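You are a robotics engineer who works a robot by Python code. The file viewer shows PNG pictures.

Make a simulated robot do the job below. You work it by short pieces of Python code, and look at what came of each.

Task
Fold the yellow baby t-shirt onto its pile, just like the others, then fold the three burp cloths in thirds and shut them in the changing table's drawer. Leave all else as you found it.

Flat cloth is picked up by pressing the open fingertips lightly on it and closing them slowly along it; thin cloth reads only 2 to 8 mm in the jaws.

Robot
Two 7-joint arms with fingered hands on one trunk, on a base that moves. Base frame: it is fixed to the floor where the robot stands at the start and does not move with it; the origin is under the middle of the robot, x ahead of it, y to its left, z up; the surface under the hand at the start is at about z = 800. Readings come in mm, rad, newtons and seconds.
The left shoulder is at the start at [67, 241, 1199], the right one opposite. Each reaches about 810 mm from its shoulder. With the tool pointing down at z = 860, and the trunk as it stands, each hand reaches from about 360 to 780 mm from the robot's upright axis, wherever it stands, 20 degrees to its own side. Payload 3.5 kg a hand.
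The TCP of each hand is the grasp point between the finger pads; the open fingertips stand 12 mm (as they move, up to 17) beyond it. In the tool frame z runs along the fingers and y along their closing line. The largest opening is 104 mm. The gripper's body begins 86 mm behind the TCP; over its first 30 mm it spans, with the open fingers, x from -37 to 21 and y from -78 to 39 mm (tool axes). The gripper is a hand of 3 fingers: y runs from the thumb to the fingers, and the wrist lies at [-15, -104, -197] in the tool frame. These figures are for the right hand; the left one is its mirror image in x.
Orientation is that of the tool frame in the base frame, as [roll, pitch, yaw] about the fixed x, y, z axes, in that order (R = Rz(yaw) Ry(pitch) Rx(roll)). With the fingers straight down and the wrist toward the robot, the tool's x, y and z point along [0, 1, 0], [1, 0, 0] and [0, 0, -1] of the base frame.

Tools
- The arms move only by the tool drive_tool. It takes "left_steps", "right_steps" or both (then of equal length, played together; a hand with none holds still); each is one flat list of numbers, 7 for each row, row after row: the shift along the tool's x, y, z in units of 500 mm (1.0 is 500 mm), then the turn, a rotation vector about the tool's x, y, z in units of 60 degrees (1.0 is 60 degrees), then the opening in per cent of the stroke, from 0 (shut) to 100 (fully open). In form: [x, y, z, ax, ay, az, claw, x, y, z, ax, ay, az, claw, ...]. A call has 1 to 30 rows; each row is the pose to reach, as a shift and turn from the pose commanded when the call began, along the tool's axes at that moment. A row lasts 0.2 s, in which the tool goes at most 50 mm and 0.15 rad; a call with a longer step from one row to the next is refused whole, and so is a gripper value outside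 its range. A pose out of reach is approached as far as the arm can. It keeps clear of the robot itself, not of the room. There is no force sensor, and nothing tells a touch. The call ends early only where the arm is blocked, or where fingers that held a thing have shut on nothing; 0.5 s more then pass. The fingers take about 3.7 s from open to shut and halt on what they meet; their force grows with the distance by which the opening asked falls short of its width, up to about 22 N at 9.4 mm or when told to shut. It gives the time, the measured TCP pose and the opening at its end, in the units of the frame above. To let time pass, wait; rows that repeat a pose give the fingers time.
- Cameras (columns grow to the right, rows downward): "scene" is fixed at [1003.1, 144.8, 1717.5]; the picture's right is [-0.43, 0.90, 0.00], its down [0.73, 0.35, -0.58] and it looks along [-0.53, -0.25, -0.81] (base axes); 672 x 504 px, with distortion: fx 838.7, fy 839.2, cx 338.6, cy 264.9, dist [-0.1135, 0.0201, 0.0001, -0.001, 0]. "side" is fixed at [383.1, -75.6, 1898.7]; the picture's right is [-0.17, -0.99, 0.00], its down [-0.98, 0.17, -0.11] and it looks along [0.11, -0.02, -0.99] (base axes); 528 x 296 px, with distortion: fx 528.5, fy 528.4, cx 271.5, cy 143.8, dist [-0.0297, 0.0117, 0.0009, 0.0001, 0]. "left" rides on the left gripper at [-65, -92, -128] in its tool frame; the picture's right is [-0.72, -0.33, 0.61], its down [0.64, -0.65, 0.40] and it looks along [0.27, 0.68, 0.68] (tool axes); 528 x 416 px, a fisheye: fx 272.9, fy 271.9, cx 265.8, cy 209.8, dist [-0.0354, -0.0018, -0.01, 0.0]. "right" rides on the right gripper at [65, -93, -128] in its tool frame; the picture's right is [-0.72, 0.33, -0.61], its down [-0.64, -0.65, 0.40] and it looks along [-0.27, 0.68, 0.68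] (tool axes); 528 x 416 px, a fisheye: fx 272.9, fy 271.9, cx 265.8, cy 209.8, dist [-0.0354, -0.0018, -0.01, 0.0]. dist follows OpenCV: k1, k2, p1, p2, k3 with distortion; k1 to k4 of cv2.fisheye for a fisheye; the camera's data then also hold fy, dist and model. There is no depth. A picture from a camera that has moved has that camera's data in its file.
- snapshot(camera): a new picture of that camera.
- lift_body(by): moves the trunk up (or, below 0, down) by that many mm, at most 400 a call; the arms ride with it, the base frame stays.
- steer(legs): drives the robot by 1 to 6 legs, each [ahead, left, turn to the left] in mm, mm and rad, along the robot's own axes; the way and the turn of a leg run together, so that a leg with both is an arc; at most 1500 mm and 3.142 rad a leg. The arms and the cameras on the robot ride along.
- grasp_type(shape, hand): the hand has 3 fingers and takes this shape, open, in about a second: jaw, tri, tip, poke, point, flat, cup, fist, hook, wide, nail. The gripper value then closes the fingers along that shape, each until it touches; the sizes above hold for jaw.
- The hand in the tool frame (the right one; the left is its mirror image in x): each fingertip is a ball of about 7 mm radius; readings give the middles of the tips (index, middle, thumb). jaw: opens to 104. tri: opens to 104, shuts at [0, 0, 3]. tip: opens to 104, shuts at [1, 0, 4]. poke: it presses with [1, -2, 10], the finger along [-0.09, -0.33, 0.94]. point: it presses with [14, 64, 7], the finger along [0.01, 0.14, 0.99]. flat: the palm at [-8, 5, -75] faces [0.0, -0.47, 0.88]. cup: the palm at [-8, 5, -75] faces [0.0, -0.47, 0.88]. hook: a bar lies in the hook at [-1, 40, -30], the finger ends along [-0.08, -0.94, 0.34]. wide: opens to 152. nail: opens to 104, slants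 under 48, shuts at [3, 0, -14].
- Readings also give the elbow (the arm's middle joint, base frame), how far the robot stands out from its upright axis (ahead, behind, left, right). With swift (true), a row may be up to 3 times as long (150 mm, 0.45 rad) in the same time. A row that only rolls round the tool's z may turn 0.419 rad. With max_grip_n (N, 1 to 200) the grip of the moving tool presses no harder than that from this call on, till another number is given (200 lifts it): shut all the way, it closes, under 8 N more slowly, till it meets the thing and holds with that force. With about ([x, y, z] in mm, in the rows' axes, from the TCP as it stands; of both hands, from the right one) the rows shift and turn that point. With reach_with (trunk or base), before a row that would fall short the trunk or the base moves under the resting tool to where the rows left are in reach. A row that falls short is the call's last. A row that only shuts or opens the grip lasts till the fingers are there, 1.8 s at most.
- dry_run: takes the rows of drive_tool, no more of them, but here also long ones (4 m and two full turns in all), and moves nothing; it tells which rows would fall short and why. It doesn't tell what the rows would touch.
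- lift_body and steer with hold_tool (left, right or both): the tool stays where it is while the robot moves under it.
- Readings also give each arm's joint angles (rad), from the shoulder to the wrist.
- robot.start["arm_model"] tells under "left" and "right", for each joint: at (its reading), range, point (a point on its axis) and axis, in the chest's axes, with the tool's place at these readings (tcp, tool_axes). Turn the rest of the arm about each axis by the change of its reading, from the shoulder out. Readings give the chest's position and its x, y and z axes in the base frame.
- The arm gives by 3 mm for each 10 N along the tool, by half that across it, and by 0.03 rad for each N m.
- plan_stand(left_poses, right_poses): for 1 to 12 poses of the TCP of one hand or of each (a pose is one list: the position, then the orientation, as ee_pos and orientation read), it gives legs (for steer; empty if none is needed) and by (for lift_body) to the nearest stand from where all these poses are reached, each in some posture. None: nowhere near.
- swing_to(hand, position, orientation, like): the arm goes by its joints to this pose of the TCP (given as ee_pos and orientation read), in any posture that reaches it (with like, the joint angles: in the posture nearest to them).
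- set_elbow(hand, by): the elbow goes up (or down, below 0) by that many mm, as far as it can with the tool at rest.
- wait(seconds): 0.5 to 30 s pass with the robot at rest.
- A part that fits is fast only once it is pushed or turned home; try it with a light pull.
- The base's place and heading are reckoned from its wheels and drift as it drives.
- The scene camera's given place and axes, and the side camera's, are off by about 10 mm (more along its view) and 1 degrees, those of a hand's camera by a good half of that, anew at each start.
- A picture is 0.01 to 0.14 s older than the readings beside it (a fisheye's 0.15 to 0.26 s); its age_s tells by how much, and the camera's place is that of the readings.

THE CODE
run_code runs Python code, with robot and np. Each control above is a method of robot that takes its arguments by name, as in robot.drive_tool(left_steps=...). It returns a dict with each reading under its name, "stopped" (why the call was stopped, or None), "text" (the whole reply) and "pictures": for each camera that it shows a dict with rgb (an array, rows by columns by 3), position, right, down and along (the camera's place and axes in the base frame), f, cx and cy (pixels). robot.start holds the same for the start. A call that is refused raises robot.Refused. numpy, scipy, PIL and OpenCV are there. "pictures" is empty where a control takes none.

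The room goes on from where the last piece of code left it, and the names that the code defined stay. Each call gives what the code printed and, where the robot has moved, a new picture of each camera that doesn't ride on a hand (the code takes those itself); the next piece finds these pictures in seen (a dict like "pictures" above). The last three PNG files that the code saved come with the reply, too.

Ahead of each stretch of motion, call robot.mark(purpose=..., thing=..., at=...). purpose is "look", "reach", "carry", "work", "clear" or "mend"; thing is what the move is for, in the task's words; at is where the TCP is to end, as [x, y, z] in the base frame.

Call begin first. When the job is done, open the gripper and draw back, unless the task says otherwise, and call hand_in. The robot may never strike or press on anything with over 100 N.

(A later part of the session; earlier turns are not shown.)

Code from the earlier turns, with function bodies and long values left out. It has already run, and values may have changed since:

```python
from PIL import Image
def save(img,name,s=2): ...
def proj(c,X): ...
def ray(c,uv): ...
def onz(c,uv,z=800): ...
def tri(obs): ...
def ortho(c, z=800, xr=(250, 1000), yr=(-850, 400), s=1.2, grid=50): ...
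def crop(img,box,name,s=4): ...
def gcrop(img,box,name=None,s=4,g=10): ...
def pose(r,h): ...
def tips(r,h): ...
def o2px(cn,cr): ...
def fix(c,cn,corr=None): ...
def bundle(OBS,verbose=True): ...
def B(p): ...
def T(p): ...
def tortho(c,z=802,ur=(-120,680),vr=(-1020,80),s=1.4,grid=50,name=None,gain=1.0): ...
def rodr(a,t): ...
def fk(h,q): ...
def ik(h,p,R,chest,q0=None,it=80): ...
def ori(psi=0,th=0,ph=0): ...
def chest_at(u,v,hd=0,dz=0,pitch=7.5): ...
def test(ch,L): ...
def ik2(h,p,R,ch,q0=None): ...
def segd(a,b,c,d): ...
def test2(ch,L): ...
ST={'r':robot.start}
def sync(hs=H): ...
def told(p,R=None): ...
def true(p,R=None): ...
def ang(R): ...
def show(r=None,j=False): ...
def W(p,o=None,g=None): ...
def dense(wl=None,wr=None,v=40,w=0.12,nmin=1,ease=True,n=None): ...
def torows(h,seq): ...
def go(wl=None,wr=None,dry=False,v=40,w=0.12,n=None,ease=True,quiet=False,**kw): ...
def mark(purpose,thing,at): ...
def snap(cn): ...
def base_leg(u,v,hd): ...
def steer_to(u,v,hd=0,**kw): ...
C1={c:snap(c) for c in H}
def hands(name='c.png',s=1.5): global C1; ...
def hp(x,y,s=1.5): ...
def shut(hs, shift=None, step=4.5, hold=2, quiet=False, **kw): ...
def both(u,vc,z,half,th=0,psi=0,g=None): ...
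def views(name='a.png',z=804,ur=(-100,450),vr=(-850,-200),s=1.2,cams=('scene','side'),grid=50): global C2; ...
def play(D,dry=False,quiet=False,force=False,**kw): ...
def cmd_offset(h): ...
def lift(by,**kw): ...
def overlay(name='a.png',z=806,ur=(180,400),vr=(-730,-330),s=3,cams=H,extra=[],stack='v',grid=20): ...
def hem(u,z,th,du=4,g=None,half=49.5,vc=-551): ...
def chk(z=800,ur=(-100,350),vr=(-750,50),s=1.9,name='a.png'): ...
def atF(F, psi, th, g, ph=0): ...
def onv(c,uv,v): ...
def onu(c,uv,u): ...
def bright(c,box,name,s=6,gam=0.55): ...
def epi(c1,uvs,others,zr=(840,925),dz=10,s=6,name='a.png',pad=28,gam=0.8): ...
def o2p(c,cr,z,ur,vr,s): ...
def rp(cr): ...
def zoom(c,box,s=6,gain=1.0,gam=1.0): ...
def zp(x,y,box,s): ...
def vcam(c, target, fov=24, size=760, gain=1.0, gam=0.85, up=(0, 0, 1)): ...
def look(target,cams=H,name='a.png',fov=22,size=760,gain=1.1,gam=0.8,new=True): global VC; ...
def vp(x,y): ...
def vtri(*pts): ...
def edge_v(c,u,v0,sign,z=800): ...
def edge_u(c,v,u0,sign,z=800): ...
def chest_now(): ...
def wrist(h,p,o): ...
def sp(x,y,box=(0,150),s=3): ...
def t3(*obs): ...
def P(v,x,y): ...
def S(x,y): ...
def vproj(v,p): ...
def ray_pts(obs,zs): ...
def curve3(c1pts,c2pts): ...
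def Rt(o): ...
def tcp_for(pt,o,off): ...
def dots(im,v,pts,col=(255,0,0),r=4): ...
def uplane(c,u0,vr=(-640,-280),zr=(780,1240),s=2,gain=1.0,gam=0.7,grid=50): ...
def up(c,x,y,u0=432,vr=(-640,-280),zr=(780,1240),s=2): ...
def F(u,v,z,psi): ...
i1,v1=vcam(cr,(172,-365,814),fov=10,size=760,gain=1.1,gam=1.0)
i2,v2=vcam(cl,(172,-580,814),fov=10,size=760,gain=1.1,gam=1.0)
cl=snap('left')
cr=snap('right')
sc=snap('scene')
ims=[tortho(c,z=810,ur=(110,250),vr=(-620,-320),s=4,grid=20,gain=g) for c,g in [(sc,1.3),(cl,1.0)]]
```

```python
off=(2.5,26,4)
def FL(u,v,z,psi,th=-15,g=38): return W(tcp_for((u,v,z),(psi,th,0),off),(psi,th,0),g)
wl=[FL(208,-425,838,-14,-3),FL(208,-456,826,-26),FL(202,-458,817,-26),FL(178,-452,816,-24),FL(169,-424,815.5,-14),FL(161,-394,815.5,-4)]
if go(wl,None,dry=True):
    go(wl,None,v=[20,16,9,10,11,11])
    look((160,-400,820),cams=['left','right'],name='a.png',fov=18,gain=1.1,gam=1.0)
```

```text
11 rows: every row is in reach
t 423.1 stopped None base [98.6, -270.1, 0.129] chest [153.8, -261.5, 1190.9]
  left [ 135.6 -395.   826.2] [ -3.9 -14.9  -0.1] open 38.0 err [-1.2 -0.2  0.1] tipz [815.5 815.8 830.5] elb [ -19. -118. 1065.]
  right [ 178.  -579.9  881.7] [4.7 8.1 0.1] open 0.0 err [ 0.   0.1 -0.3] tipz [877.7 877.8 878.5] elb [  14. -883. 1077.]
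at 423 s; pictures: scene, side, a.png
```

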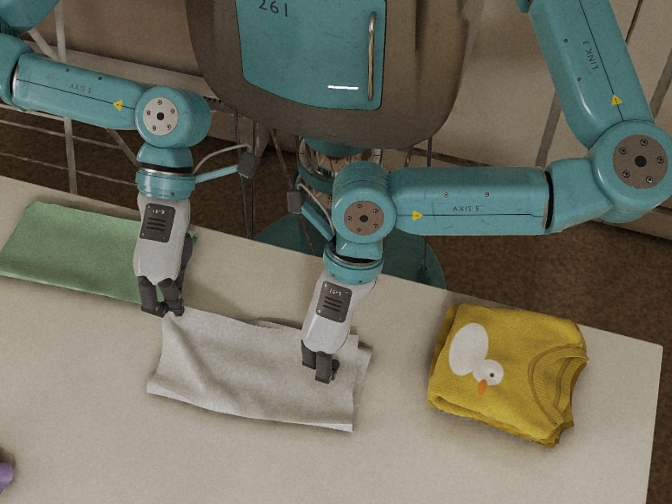

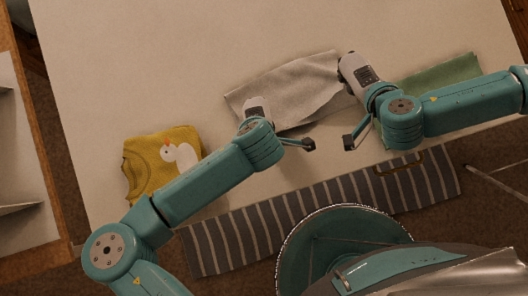

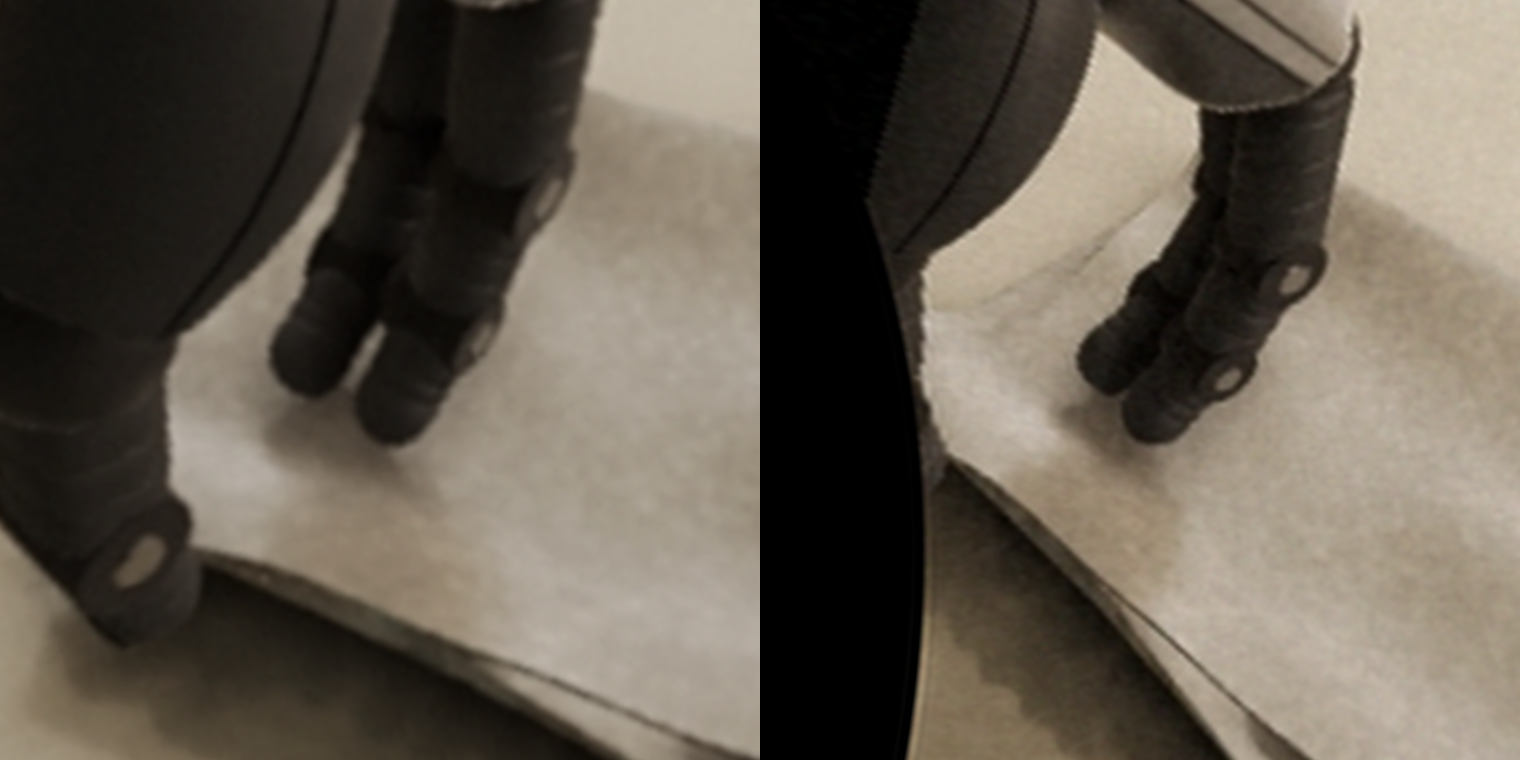

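```python
go([W((137,-394,845),(-4,-12,0),42),W((150,-385,868),(-4,-4,0),50)],[W((160,-581,850),(6,22,0),0),W((149,-582,823),(6,35,0),0)],v=[16,12],quiet=True)
go([W((150,-385,868),(-4,-4,0),50),W((155,-380,872),(-4,0,0),55)],[W((147,-582,825),(6,35,0),14),W((128,-582,846),(6,22,0),36)],v=12)
views('a.png',z=808,ur=(60,320),vr=(-660,-280),s=2,cams=('scene','side')); hands()
```

```text
t 427.4 stopped None base [98.6, -270.1, 0.129] chest [153.8, -261.7, 1191.3]
  left [ 154.3 -380.6  871.7] [-3.9 -0.1  0.1] open 53.8 err [-0.7 -0.6 -0.3] tipz [867.1 867.1 868.5] elb [ -34.  -93. 1076.]
  right [ 128.  -582.2  845.7] [ 5.8 22.3 -0. ] open 35.2 err [ 0.  -0.2 -0.3] tipz [851.5 851.2 833. ] elb [ -16. -890. 1029.]
at 427 s; pictures: scene, side, a.png, c.png
```

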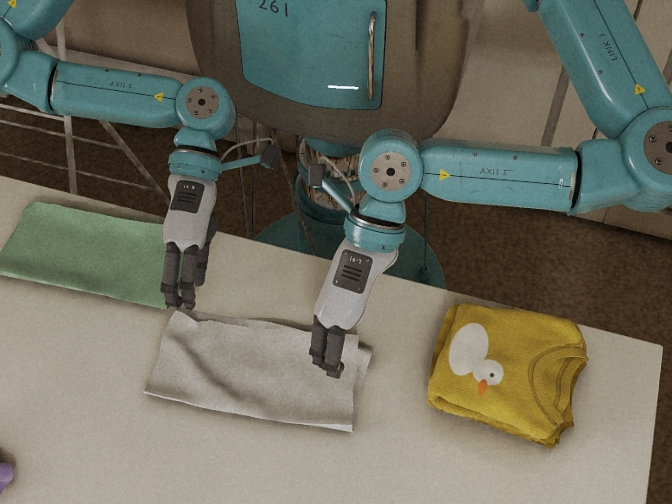

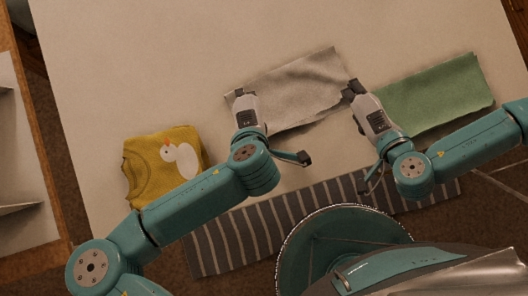

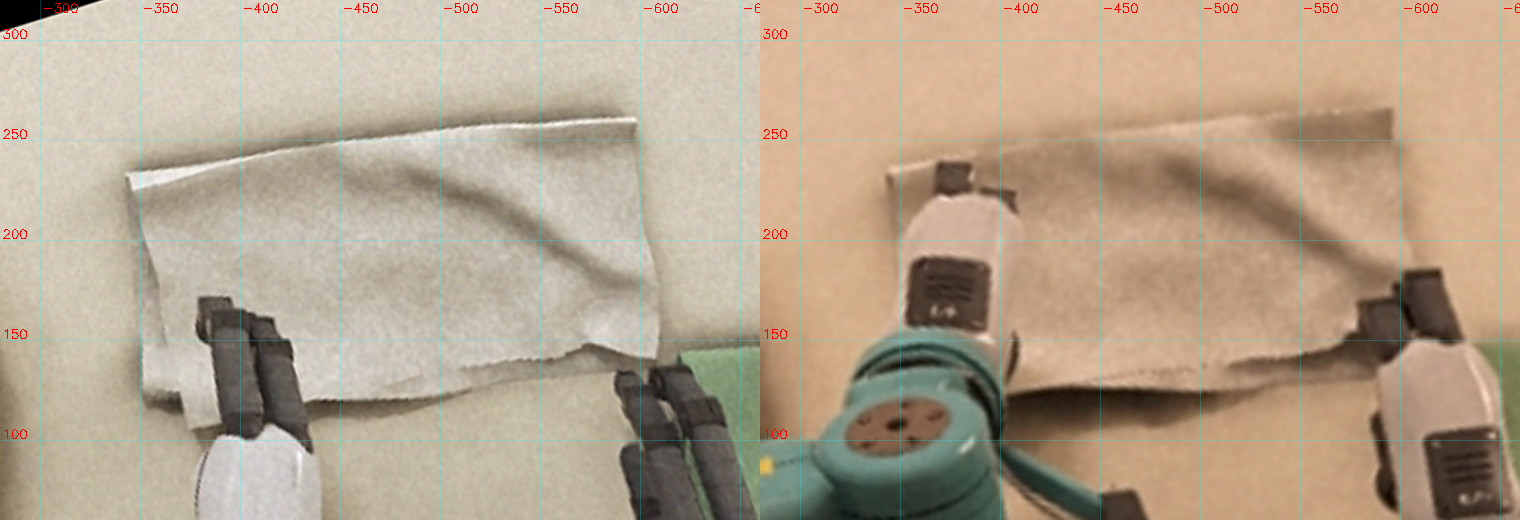

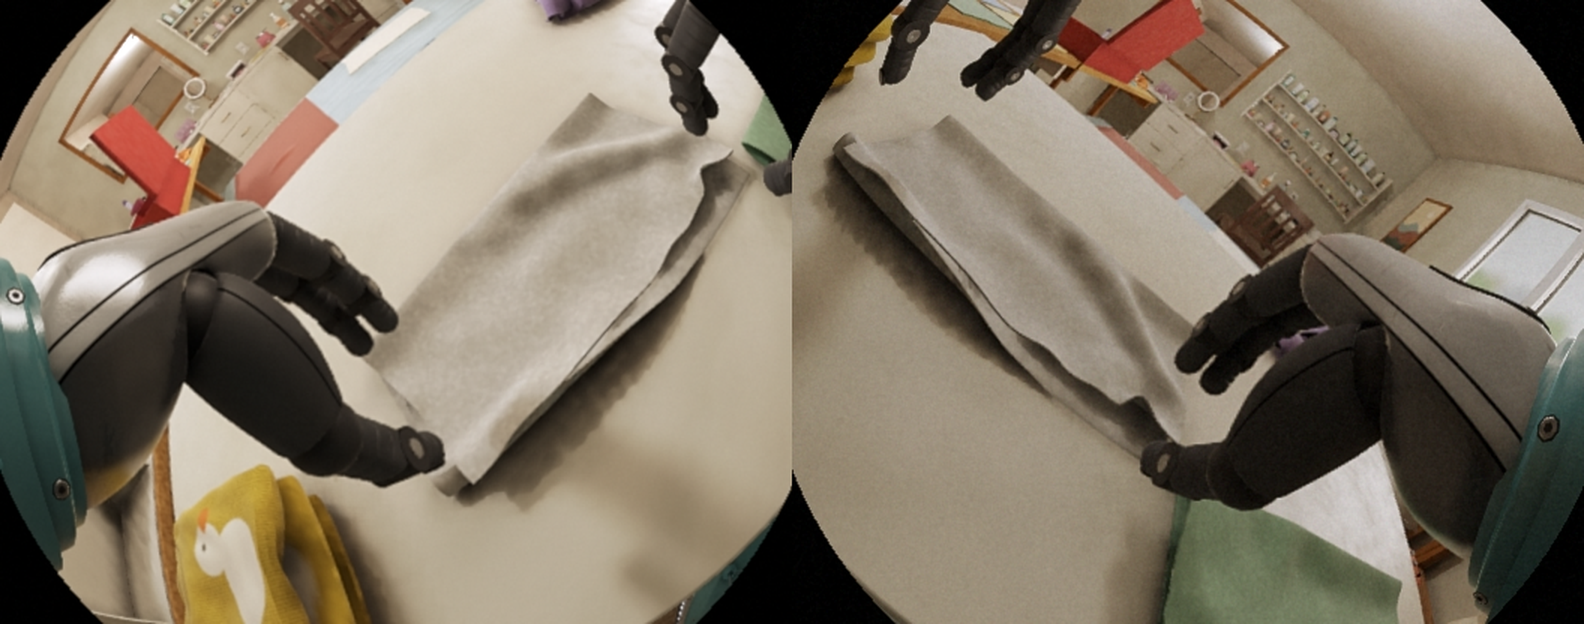

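```python
oL=(-35,0,0)
wl1=[W((176,-430,850),(-22,0,0),68),W((186,-462,826),oL,70),W((186,-462,813.5),oL,70)]
wr1=[W((200,-640,900),(5,20,0),40),W((290,-730,935),(3,20,0),40),W((335,-790,940),(0,20,0),40)]
wl2=[W((222,-468,813.5),oL,70),W((241,-510,813.5),oL,70),W((243,-715,813.5),oL,70),W((243,-715,845),oL,70)]
print(go(wl1+wl2,wr1+[wr1[-1]]*4,dry=True))
test2(chest_now(),[('end',wl2[-2][0],oL,wr1[-1][0],wr1[-1][1])])
```

```text
18 rows: every row is in reach
True
end | l e0 [1.3, -0.4, -1.6, 0.6, 0.9, -0.8, 0.6] el[7, -424, 1081] | r e0 [0.7, 0.3, -0.2, 1.7, 0.2, -1.2, 0.2] el[-71, -851, 953] gap 159
at 427 s; pictures: scene, side
```

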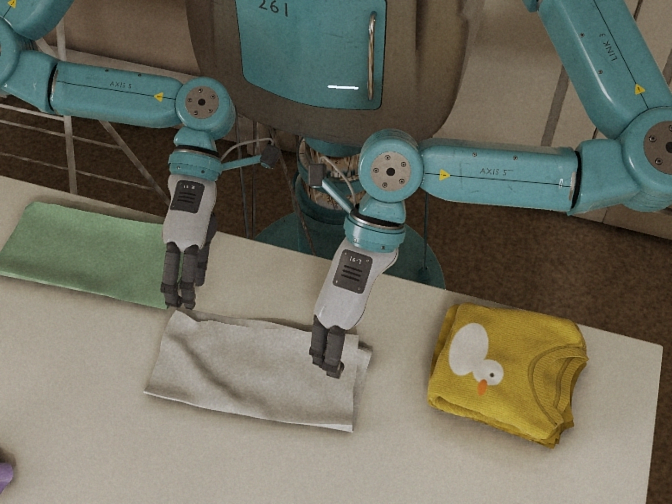

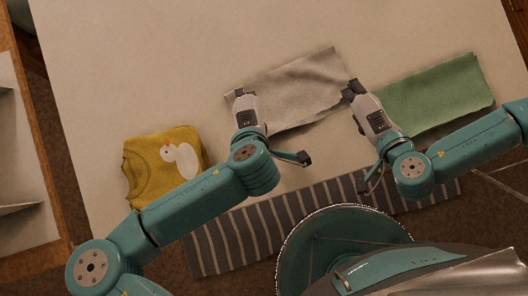

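```python
wr1=[W((240,-600,900),(5,10,0),40),W((335,-680,935),(3,8,0),40),W((395,-770,940),(0,8,0),40)]
mark('carry','grey burp cloth: slide it aside',(243,-715,814))
go(wl1,wr1,v=[36,30,22])
go(wl2[:2],None,v=16)
views('a.png',z=808,ur=(60,400),vr=(-760,-330),s=1.75,cams=('scene','side')); hands()
```

```text
t 430.7 stopped None base [98.6, -270.1, 0.129] chest [153.6, -261.6, 1191.4]
  left [ 186.2 -462.4  814.5] [-34.7   0.   -0. ] open 69.5 err [ 0.2 -0.4  1. ] tipz [810.9 810.5 811.4] elb [  -4. -140. 1064.]
  right [ 394.6 -770.2  939.6] [0.2 7.9 0.2] open 39.6 err [-0.4 -0.2 -0.4] tipz [938.7 938.8 933.2] elb [  16. -915. 1139.]
t 432.5 stopped None base [98.6, -270.1, 0.129] chest [153.4, -261.6, 1191.6]
  left [ 240.9 -509.7  814.5] [-34.7   0.1  -0. ] open 70.2 err [-0.1  0.3  1. ] tipz [811.  810.6 811.3] elb [  25. -202. 1067.]
  right [ 394.4 -769.9  939.6] [0.3 7.9 0.1] open 39.6 err [-0.6  0.1 -0.4] tipz [938.7 938.8 933.2] elb [  16. -915. 1139.]
at 433 s; pictures: scene, side, a.png, c.png
```

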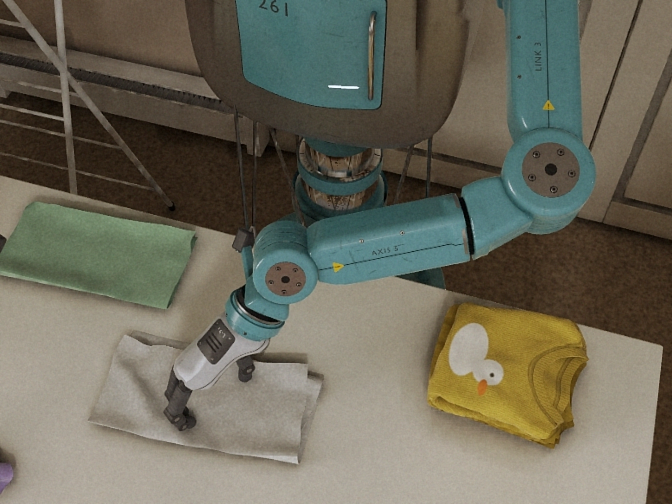

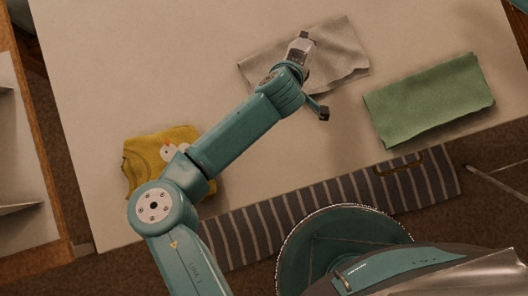

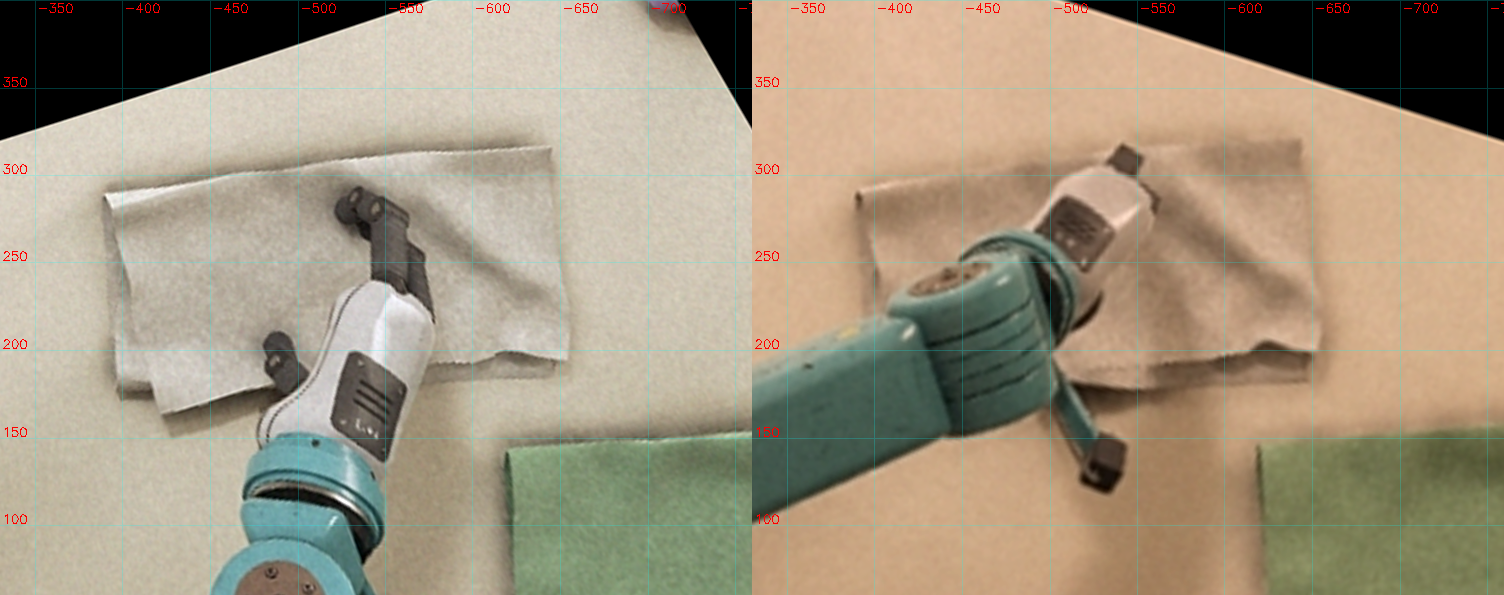

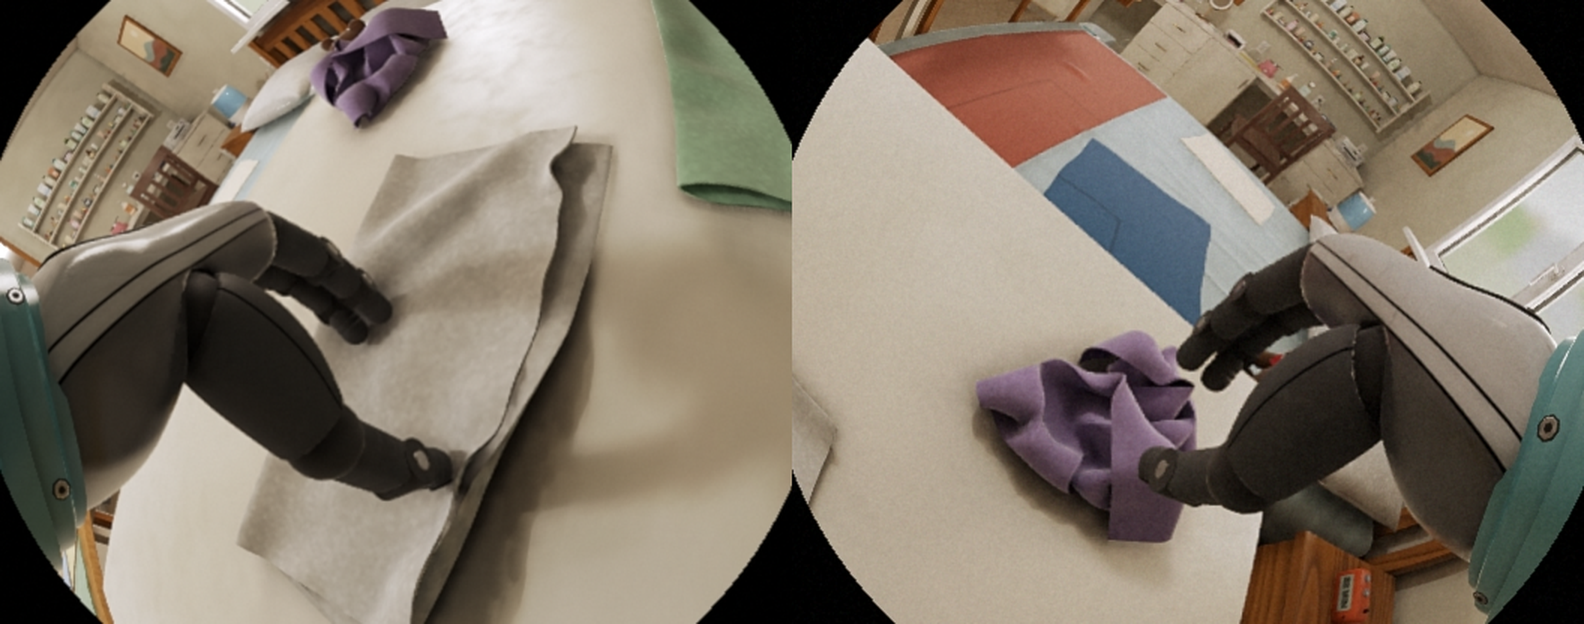

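```python
wl=[W((243,-620,813.5),(-36,0,0),70),W((243,-728,813.5),(-38,0,0),70)]
if go(wl+[W((245,-722,870),(-38,6,0),65)],None,dry=True):
    go(wl,None,v=22,quiet=True)
    go([W((245,-722,870),(-38,6,0),65)],None,v=20)
    look((450,-800,825),cams=['left','right'],name='a.png',fov=24,gain=1.25,gam=0.7)
    views('b.png',z=808,ur=(0,400),vr=(-900,-500),s=1.75,cams=('scene','side'))
```

```text
9 rows: left hand would fall short: row 7 (row 7: joint 2 at its end (1 is at the shoulder); short by 5.0 mm and 0.0 rad; another posture of the arm reaches the last pose; with reach_with the robot looks for a place from which the rows are in reach)
at 433 s; pictures: scene, side
```

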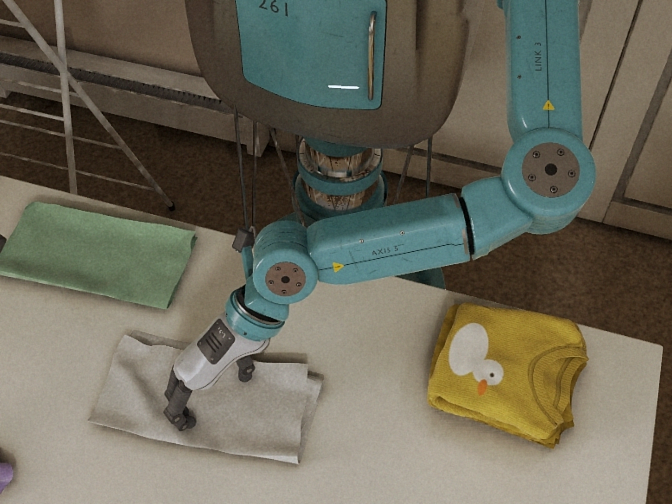

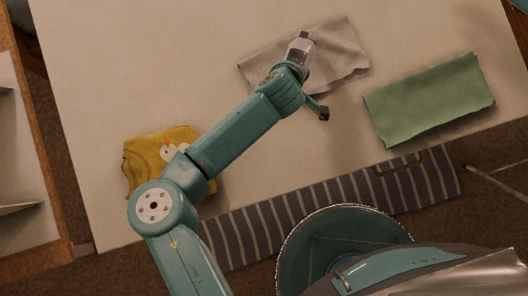

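```python
wl=[W((243,-620,813.5),(-36,0,0),70),W((243,-718,813.5),(-38,0,0),70)]
if go(wl+[W((250,-705,870),(-38,6,0),65)],None,dry=True):
    go(wl,None,v=22,quiet=True)
    go([W((250,-705,870),(-38,6,0),65)],None,v=20)
    look((450,-800,825),cams=['left','right'],name='a.png',fov=24,gain=1.25,gam=0.7)
    views('b.png',z=808,ur=(0,400),vr=(-900,-500),s=1.75,cams=('scene','side'))
```

```text
8 rows: every row is in reach
t 436.5 stopped None base [98.6, -270.1, 0.129] chest [153.9, -261.5, 1191.0]
  left [ 249.8 -705.1  870.9] [-37.7   5.9  -0.2] open 64.9 err [-0.2 -0.1  0.9] tipz [871.6 871.1 864.5] elb [  34. -369. 1090.]
  right [ 394.5 -770.   939.5] [0.3 7.9 0.1] open 39.6 err [-0.5  0.  -0.5] tipz [938.6 938.7 933.1] elb [  16. -916. 1139.]
at 437 s; pictures: scene, side, a.png, b.png
```

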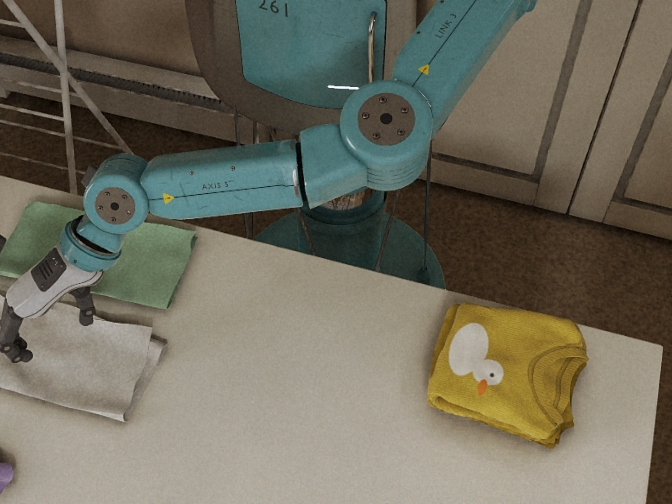

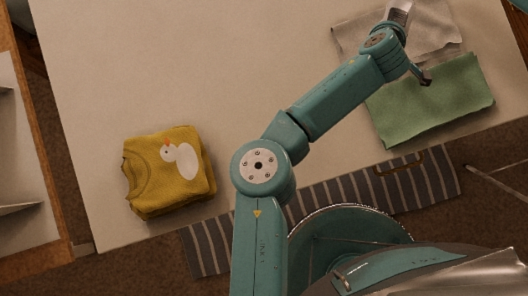

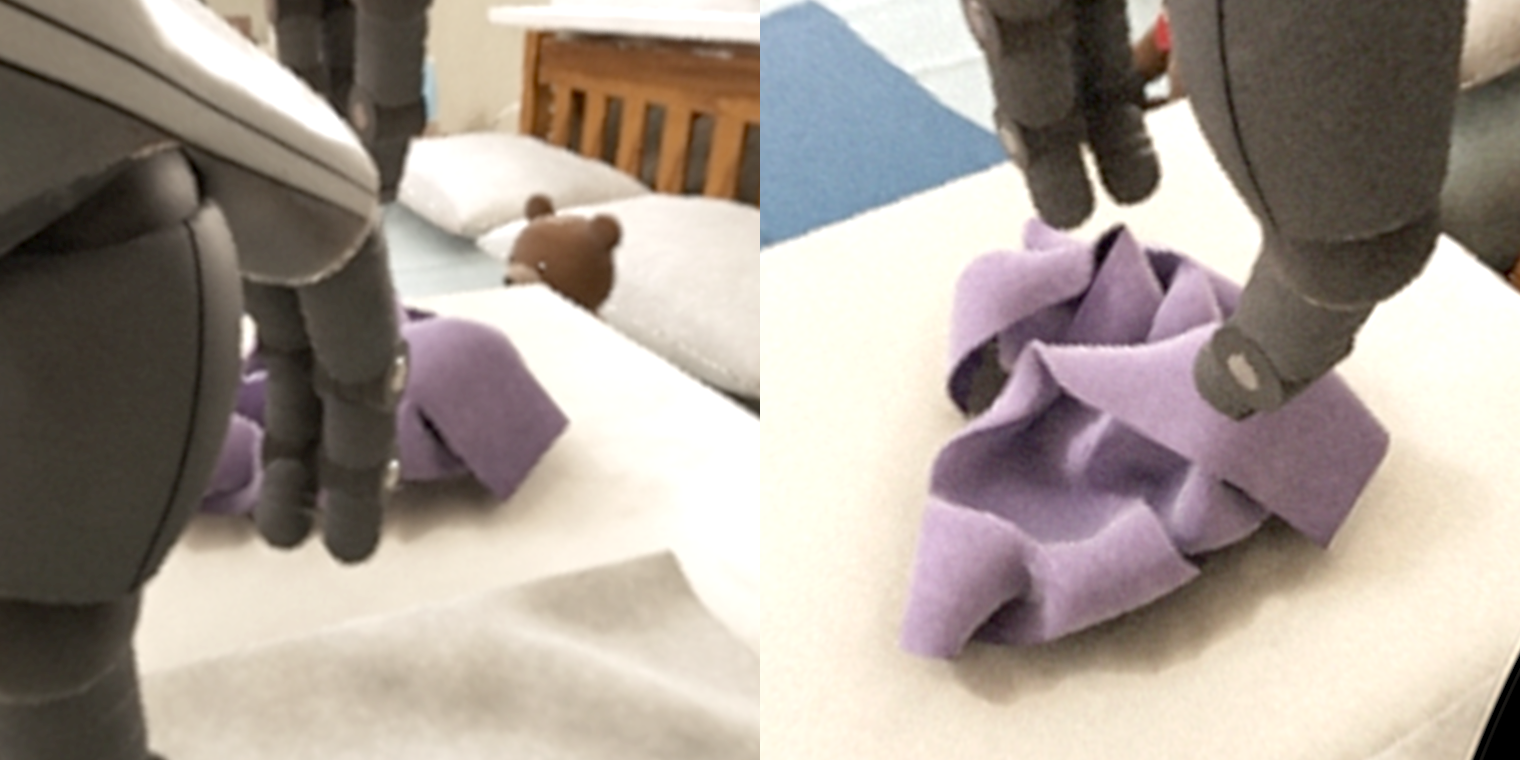

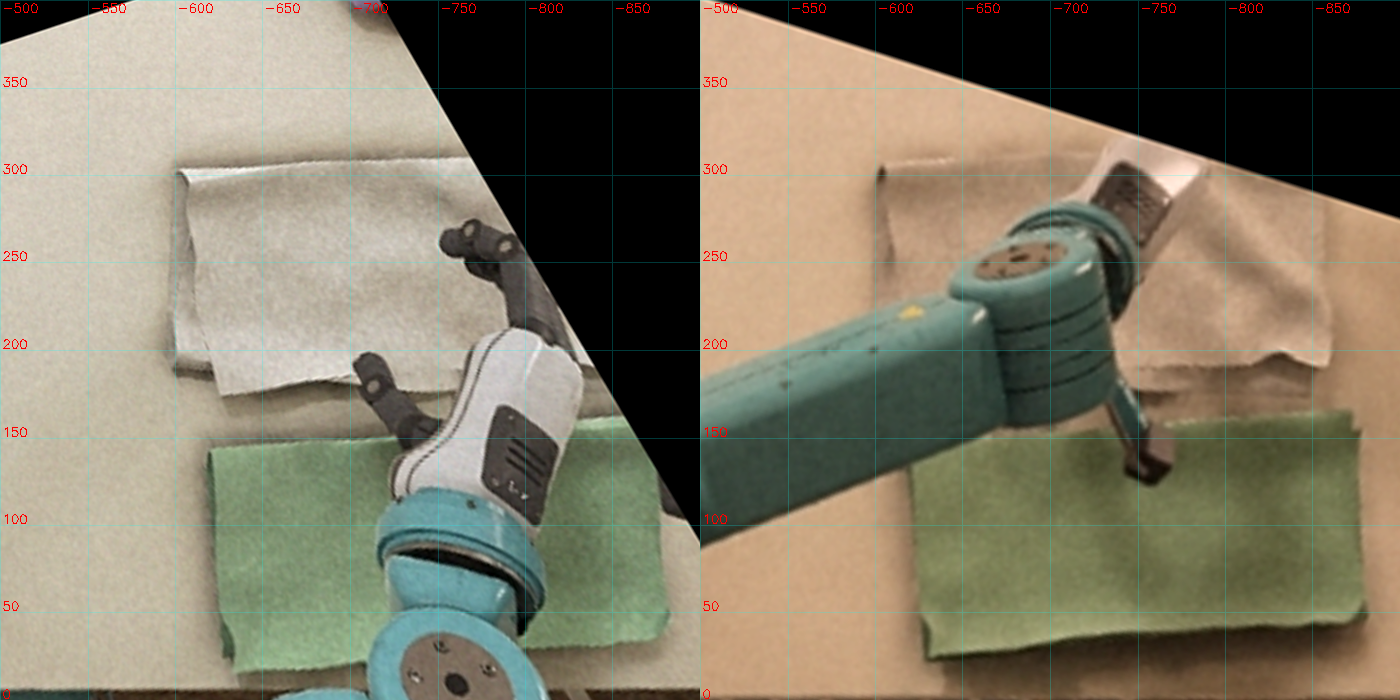

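```python
print('tip',vtri((500,500),(1327,547)))
print('2nd',vtri((570,422),(1390,437)))
print('edge dark',vtri((420,410),(1222,480)))
cl=snap('left'); cr=snap('right')
i1,v1=vcam(cl,(400,-830,825),fov=11,size=760,gain=1.3,gam=0.75); i2,v2=vcam(cr,(400,-830,825),fov=16,size=760,gain=1.3,gam=0.75)
Image.fromarray(np.hstack([i1,i2])).save('a.png')
i3,v3=vcam(cr,(410,-760,820),fov=16,size=760,gain=1.5,gam=0.75); i4,v4=vcam(C1['left'],(430,-790,820),fov=13,size=760,gain=1.5,gam=0.75)
Image.fromarray(np.hstack([i4,i3])).save('b.png')
print(np.round(T(np.array(cl['position']))),np.round(T(np.array(cr['position']))),np.round(T(np.array(C1['left']['position']))))
```

```text
tip (array([ 371.6, -823.1,  805.4]), [[0.3, -0.8], [-0.9, -0.6]])
2nd (array([ 385.8, -858.4,  825.7]), [[-0.0, 0.2], [0.2, 0.1]])
edge dark (array([ 395.8, -797.1,  836.2]), [[-0.2, 0.5], [0.5, 0.4]])
[ 123. -688.  985.] [ 289. -703. 1058.] [ 123. -507.  938.]
at 437 s; pictures: a.png, b.png
```

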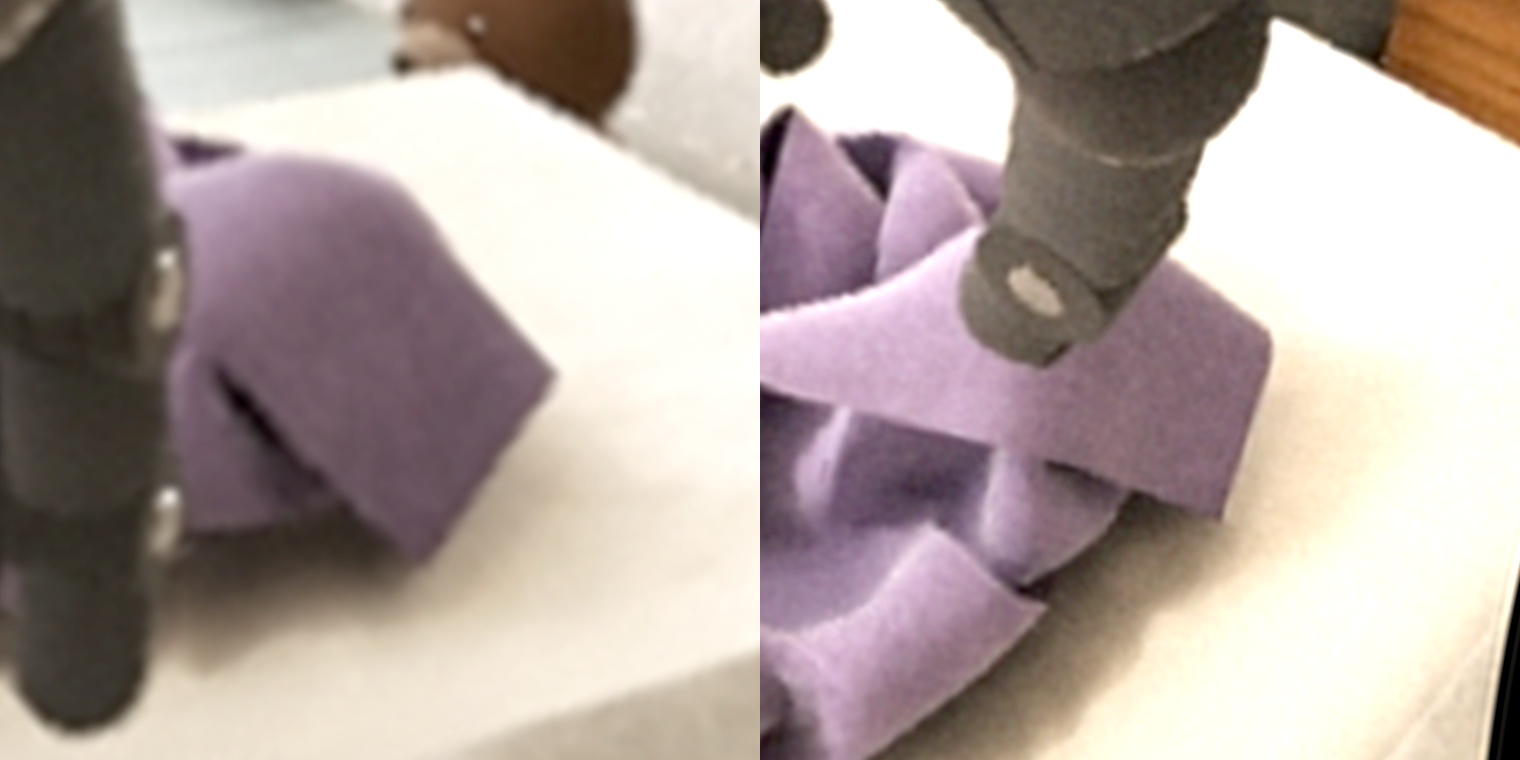

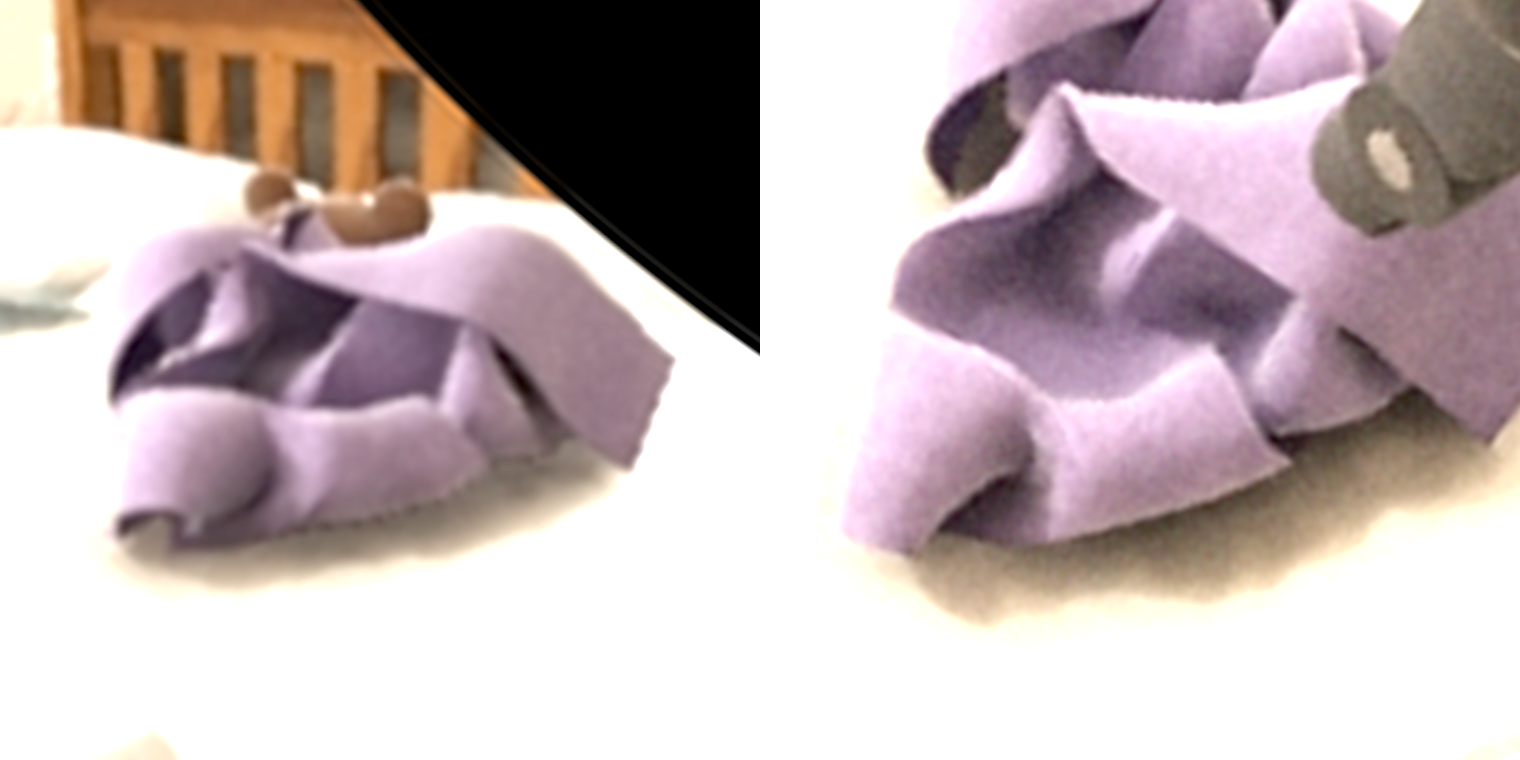

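```python
def pp(a,b): return t3(P(v4,*a),P(v3,b[0]-760,b[1]))
print('C',pp((432,398),(1215,345)))
print('Cfold',pp((490,468),(1290,460)))
print('left turn',pp((116,405),(892,312)))
print('peak',pp((243,247),(1065,88)))
print('A',pp((630,470),(1490,443)))
print('near tip',pp((118,525),(845,535)))
e4=[P(v4,x,y) for x,y in [(432,398),(370,405),(300,408),(240,393),(160,392),(116,405)]]
e3=[P(v3,x-760,y) for x,y in [(1215,345),(1160,385),(1100,400),(1050,398),(1000,362),(940,332),(892,312)]]
A1=np.array([o[0] for o in curve3(e3,e4)]); print(A1, np.linalg.norm(np.diff(A1,axis=0),axis=1).sum())
e4=[P(v4,x,y) for x,y in [(243,250),(300,278),(380,303),(470,322),(520,365),(565,428),(630,470)]]
e3=[P(v3,x-760,y) for x,y in [(1068,92),(1100,155),(1170,208),(1290,290),(1340,325),(1420,388),(1490,443)]]
A2=np.array([o[0] for o in curve3(e3,e4)]); print(A2, np.linalg.norm(np.diff(A2,axis=0),axis=1).sum())
i5,v5=vcam(cr,(440,-745,825),fov=11,size=760,gain=1.15,gam=0.8); i6,v6=vcam(C1['left'],(440,-745,825),fov=8,size=760,gain=1.2,gam=0.8)
Image.fromarray(np.hstack([i6,i5])).save('b.png')
```

```text
C (array([ 405.7, -779.4,  823.2]), [[-2.6, 1.4], [0.8, 4.2]])
Cfold (array([ 384.4, -783.3,  808.6]), [[-0.5, 0.3], [0.2, 0.8]])
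left turn (array([ 445.6, -718.7,  823.9]), [[0.5, -0.2], [-0.1, -0.8]])
peak (array([ 459.1, -767.3,  854.6]), [[-0.4, 0.2], [0.1, 0.6]])
A (array([ 373.5, -826.1,  800.8]), [[0.3, -0.2], [-0.2, -0.5]])
near tip (array([ 408.4, -693.1,  810.2]), [[0.3, -0.1], [-0.1, -0.4]])
[[ 410.5 -777.6  820.7]
 [ 407.8 -769.3  822.5]
 [ 405.1 -761.4  824.3]
 [ 405.9 -754.   825.4]
 [ 407.3 -747.1  826.2]
 [ 409.8 -740.5  827.9]
 [ 416.  -736.9  829.1]
 [ 422.8 -733.   829.2]
 [ 429.5 -728.5  828.8]
 [ 436.  -723.8  828.4]
 [ 444.2 -719.2  825. ]] 80.54040764511059
[[ 458.9 -767.5  853.7]
 [ 446.7 -767.1  852. ]
 [ 437.4 -771.2  848.6]
 [ 428.1 -776.4  846. ]
 [ 419.  -782.2  843.5]
 [ 409.8 -787.2  842.2]
 [ 400.2 -792.2  840.9]
 [ 393.9 -800.1  832.2]
 [ 389.1 -810.3  818.3]
 [ 382.1 -819.5  807. ]
 [ 373.5 -826.1  800.8]] 126.42400126456182
at 437 s; pictures: b.png
```

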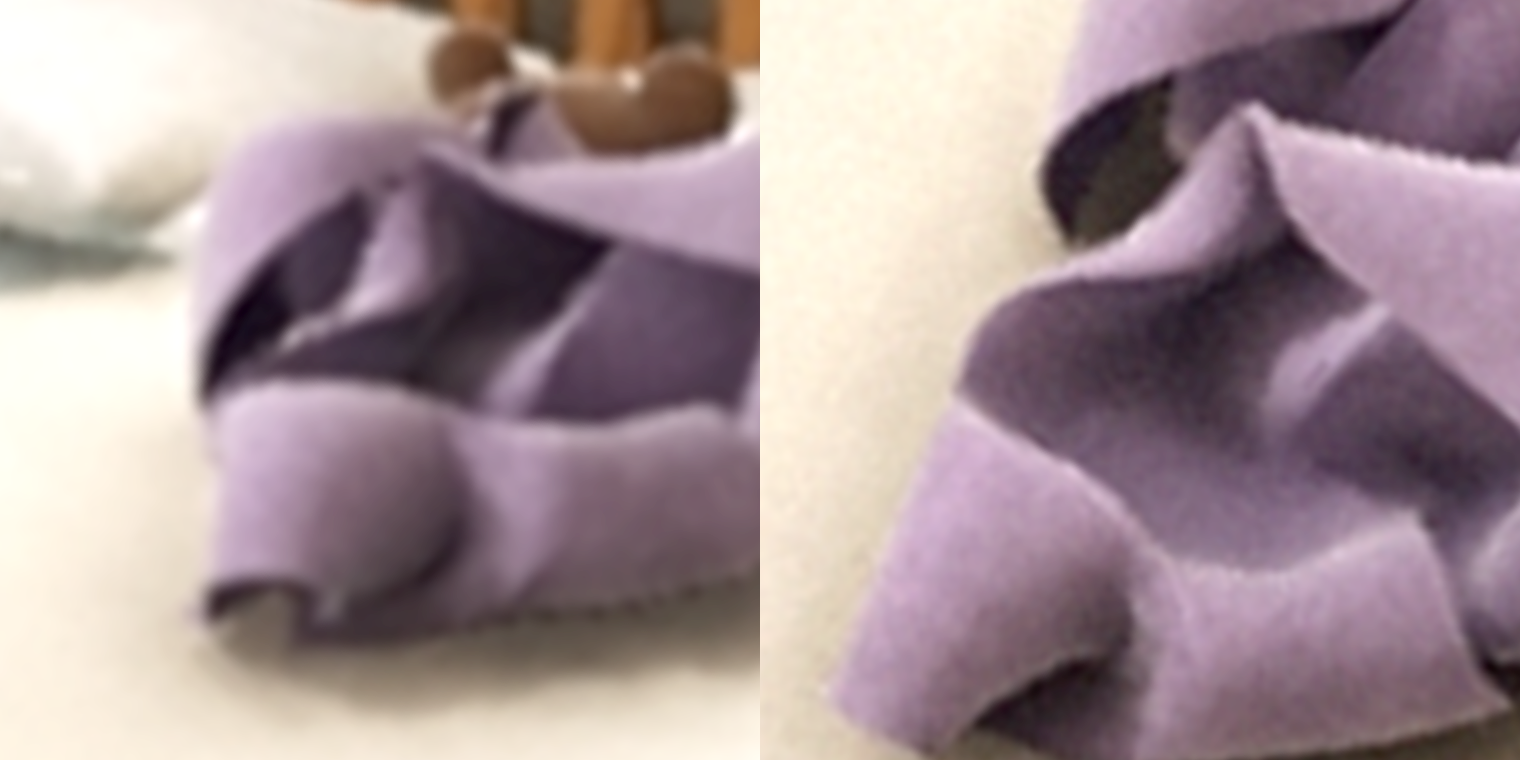

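```python
oR=(-15,0,0); offR=(-2.5,24,4)
def FR(u,v,z,o=oR,g=32): return W(tcp_for((u,v,z),o,offR),o,g)
wr=[FR(398,-815,890,(-10,3,0),34),FR(392,-830,852),FR(387,-829,822),FR(384,-828,808.2)]
wl=[W((275,-600,900),(-42,15,-10),50),W((295,-540,920),(-40,15,-20),42),W((300,-520,925),(-38,15,-25),38),W((300,-515,925),(-38,15,-25),38)]
if go(wl,wr,dry=True):
    mark('reach','purple burp cloth: a corner',wr[-1][0])
    go(wl,wr,v=[30,22,10,7])
    look((370,-826,812),cams=['left','right'],name='a.png',fov=15,gain=1.25,gam=0.75)
```

```text
7 rows: every row is in reach
t 439.5 stopped None base [98.6, -270.1, 0.129] chest [153.5, -261.6, 1191.6]
  left [ 300.  -515.1  925.3] [-38.   15.1 -25.1] open 38.4 err [-0.  -0.1  0.3] tipz [931.6 924.7 916.2] elb [  24. -179. 1083.]
  right [ 361.9 -819.8  812.8] [-15.1   0.2   0. ] open 32.4 err [ 0.4 -0.4  0.6] tipz [809.2 808.6 809.3] elb [   8. -906. 1090.]
at 440 s; pictures: scene, side, a.png
```

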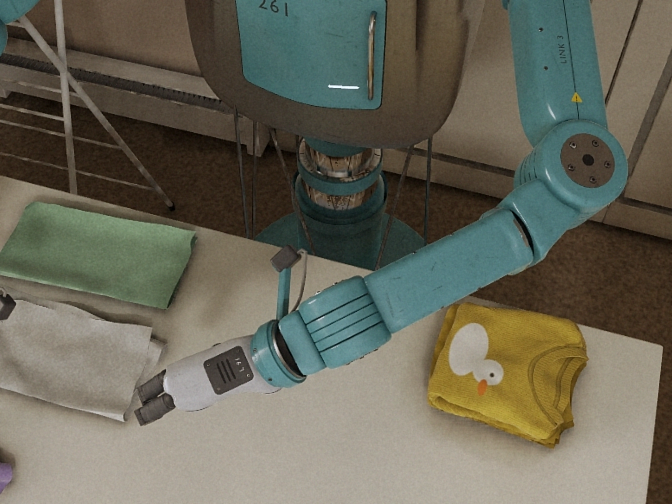

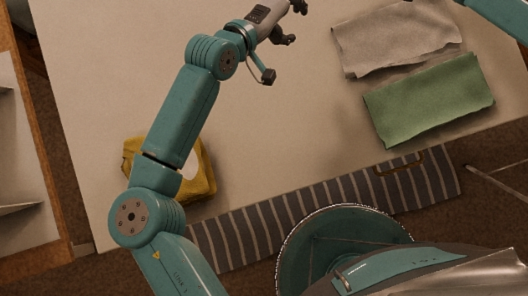

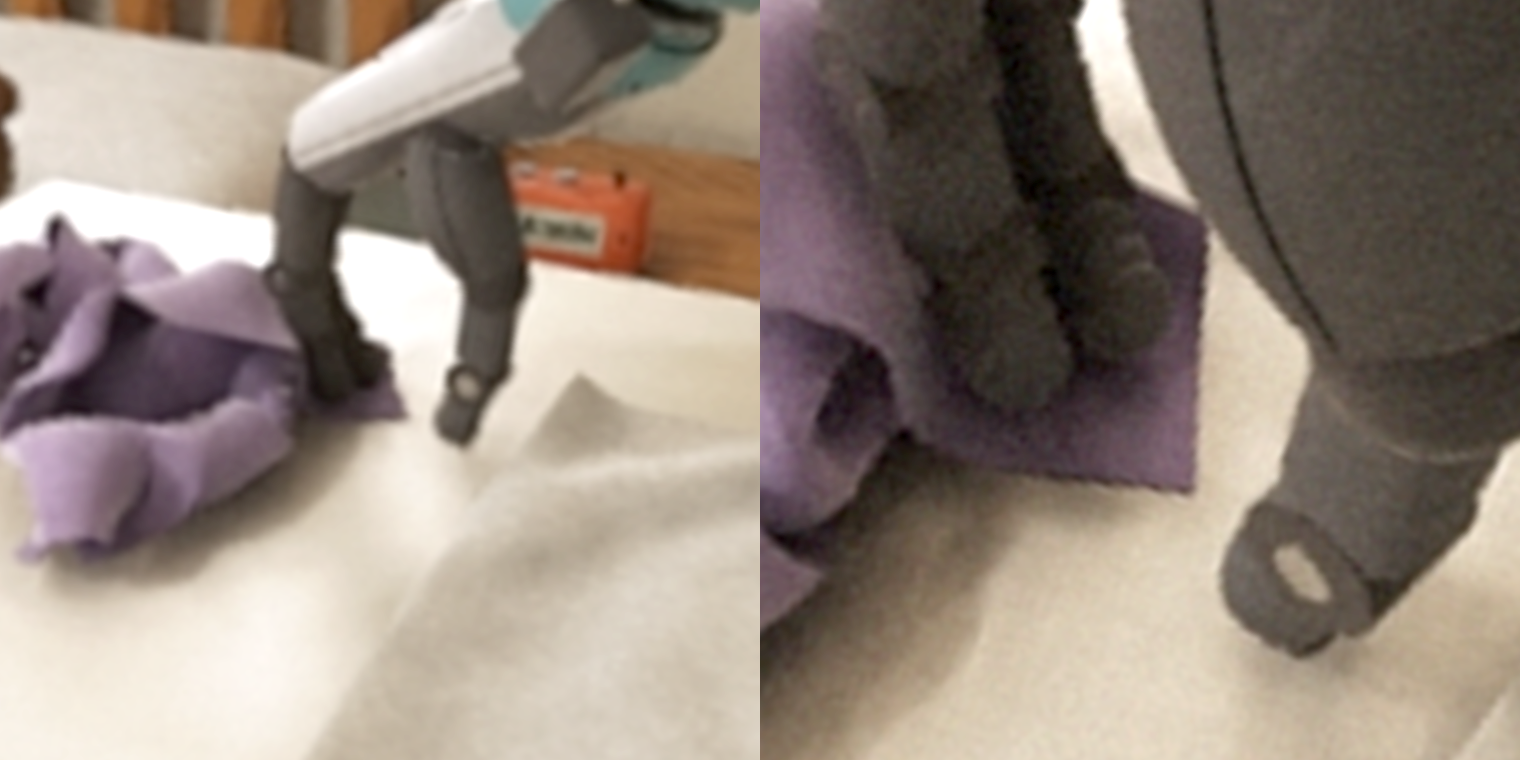

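```python
print('tip',vtri((407,418),(1195,493)))
print(np.round(T(true(tips(ST['r'],'right'))),1))
overlay('a.png',z=803,ur=(320,410),vr=(-880,-770),s=7,cams=('right',),grid=10)
```

```text
tip (array([ 358.4, -822.6,  801.7]), [[0.0, 0.0], [0.0, -0.1]])
[[ 385.5 -819.7  809.2]
 [ 381.3 -836.5  808.6]
 [ 339.  -813.4  809.3]]
at 440 s; pictures: a.png
```

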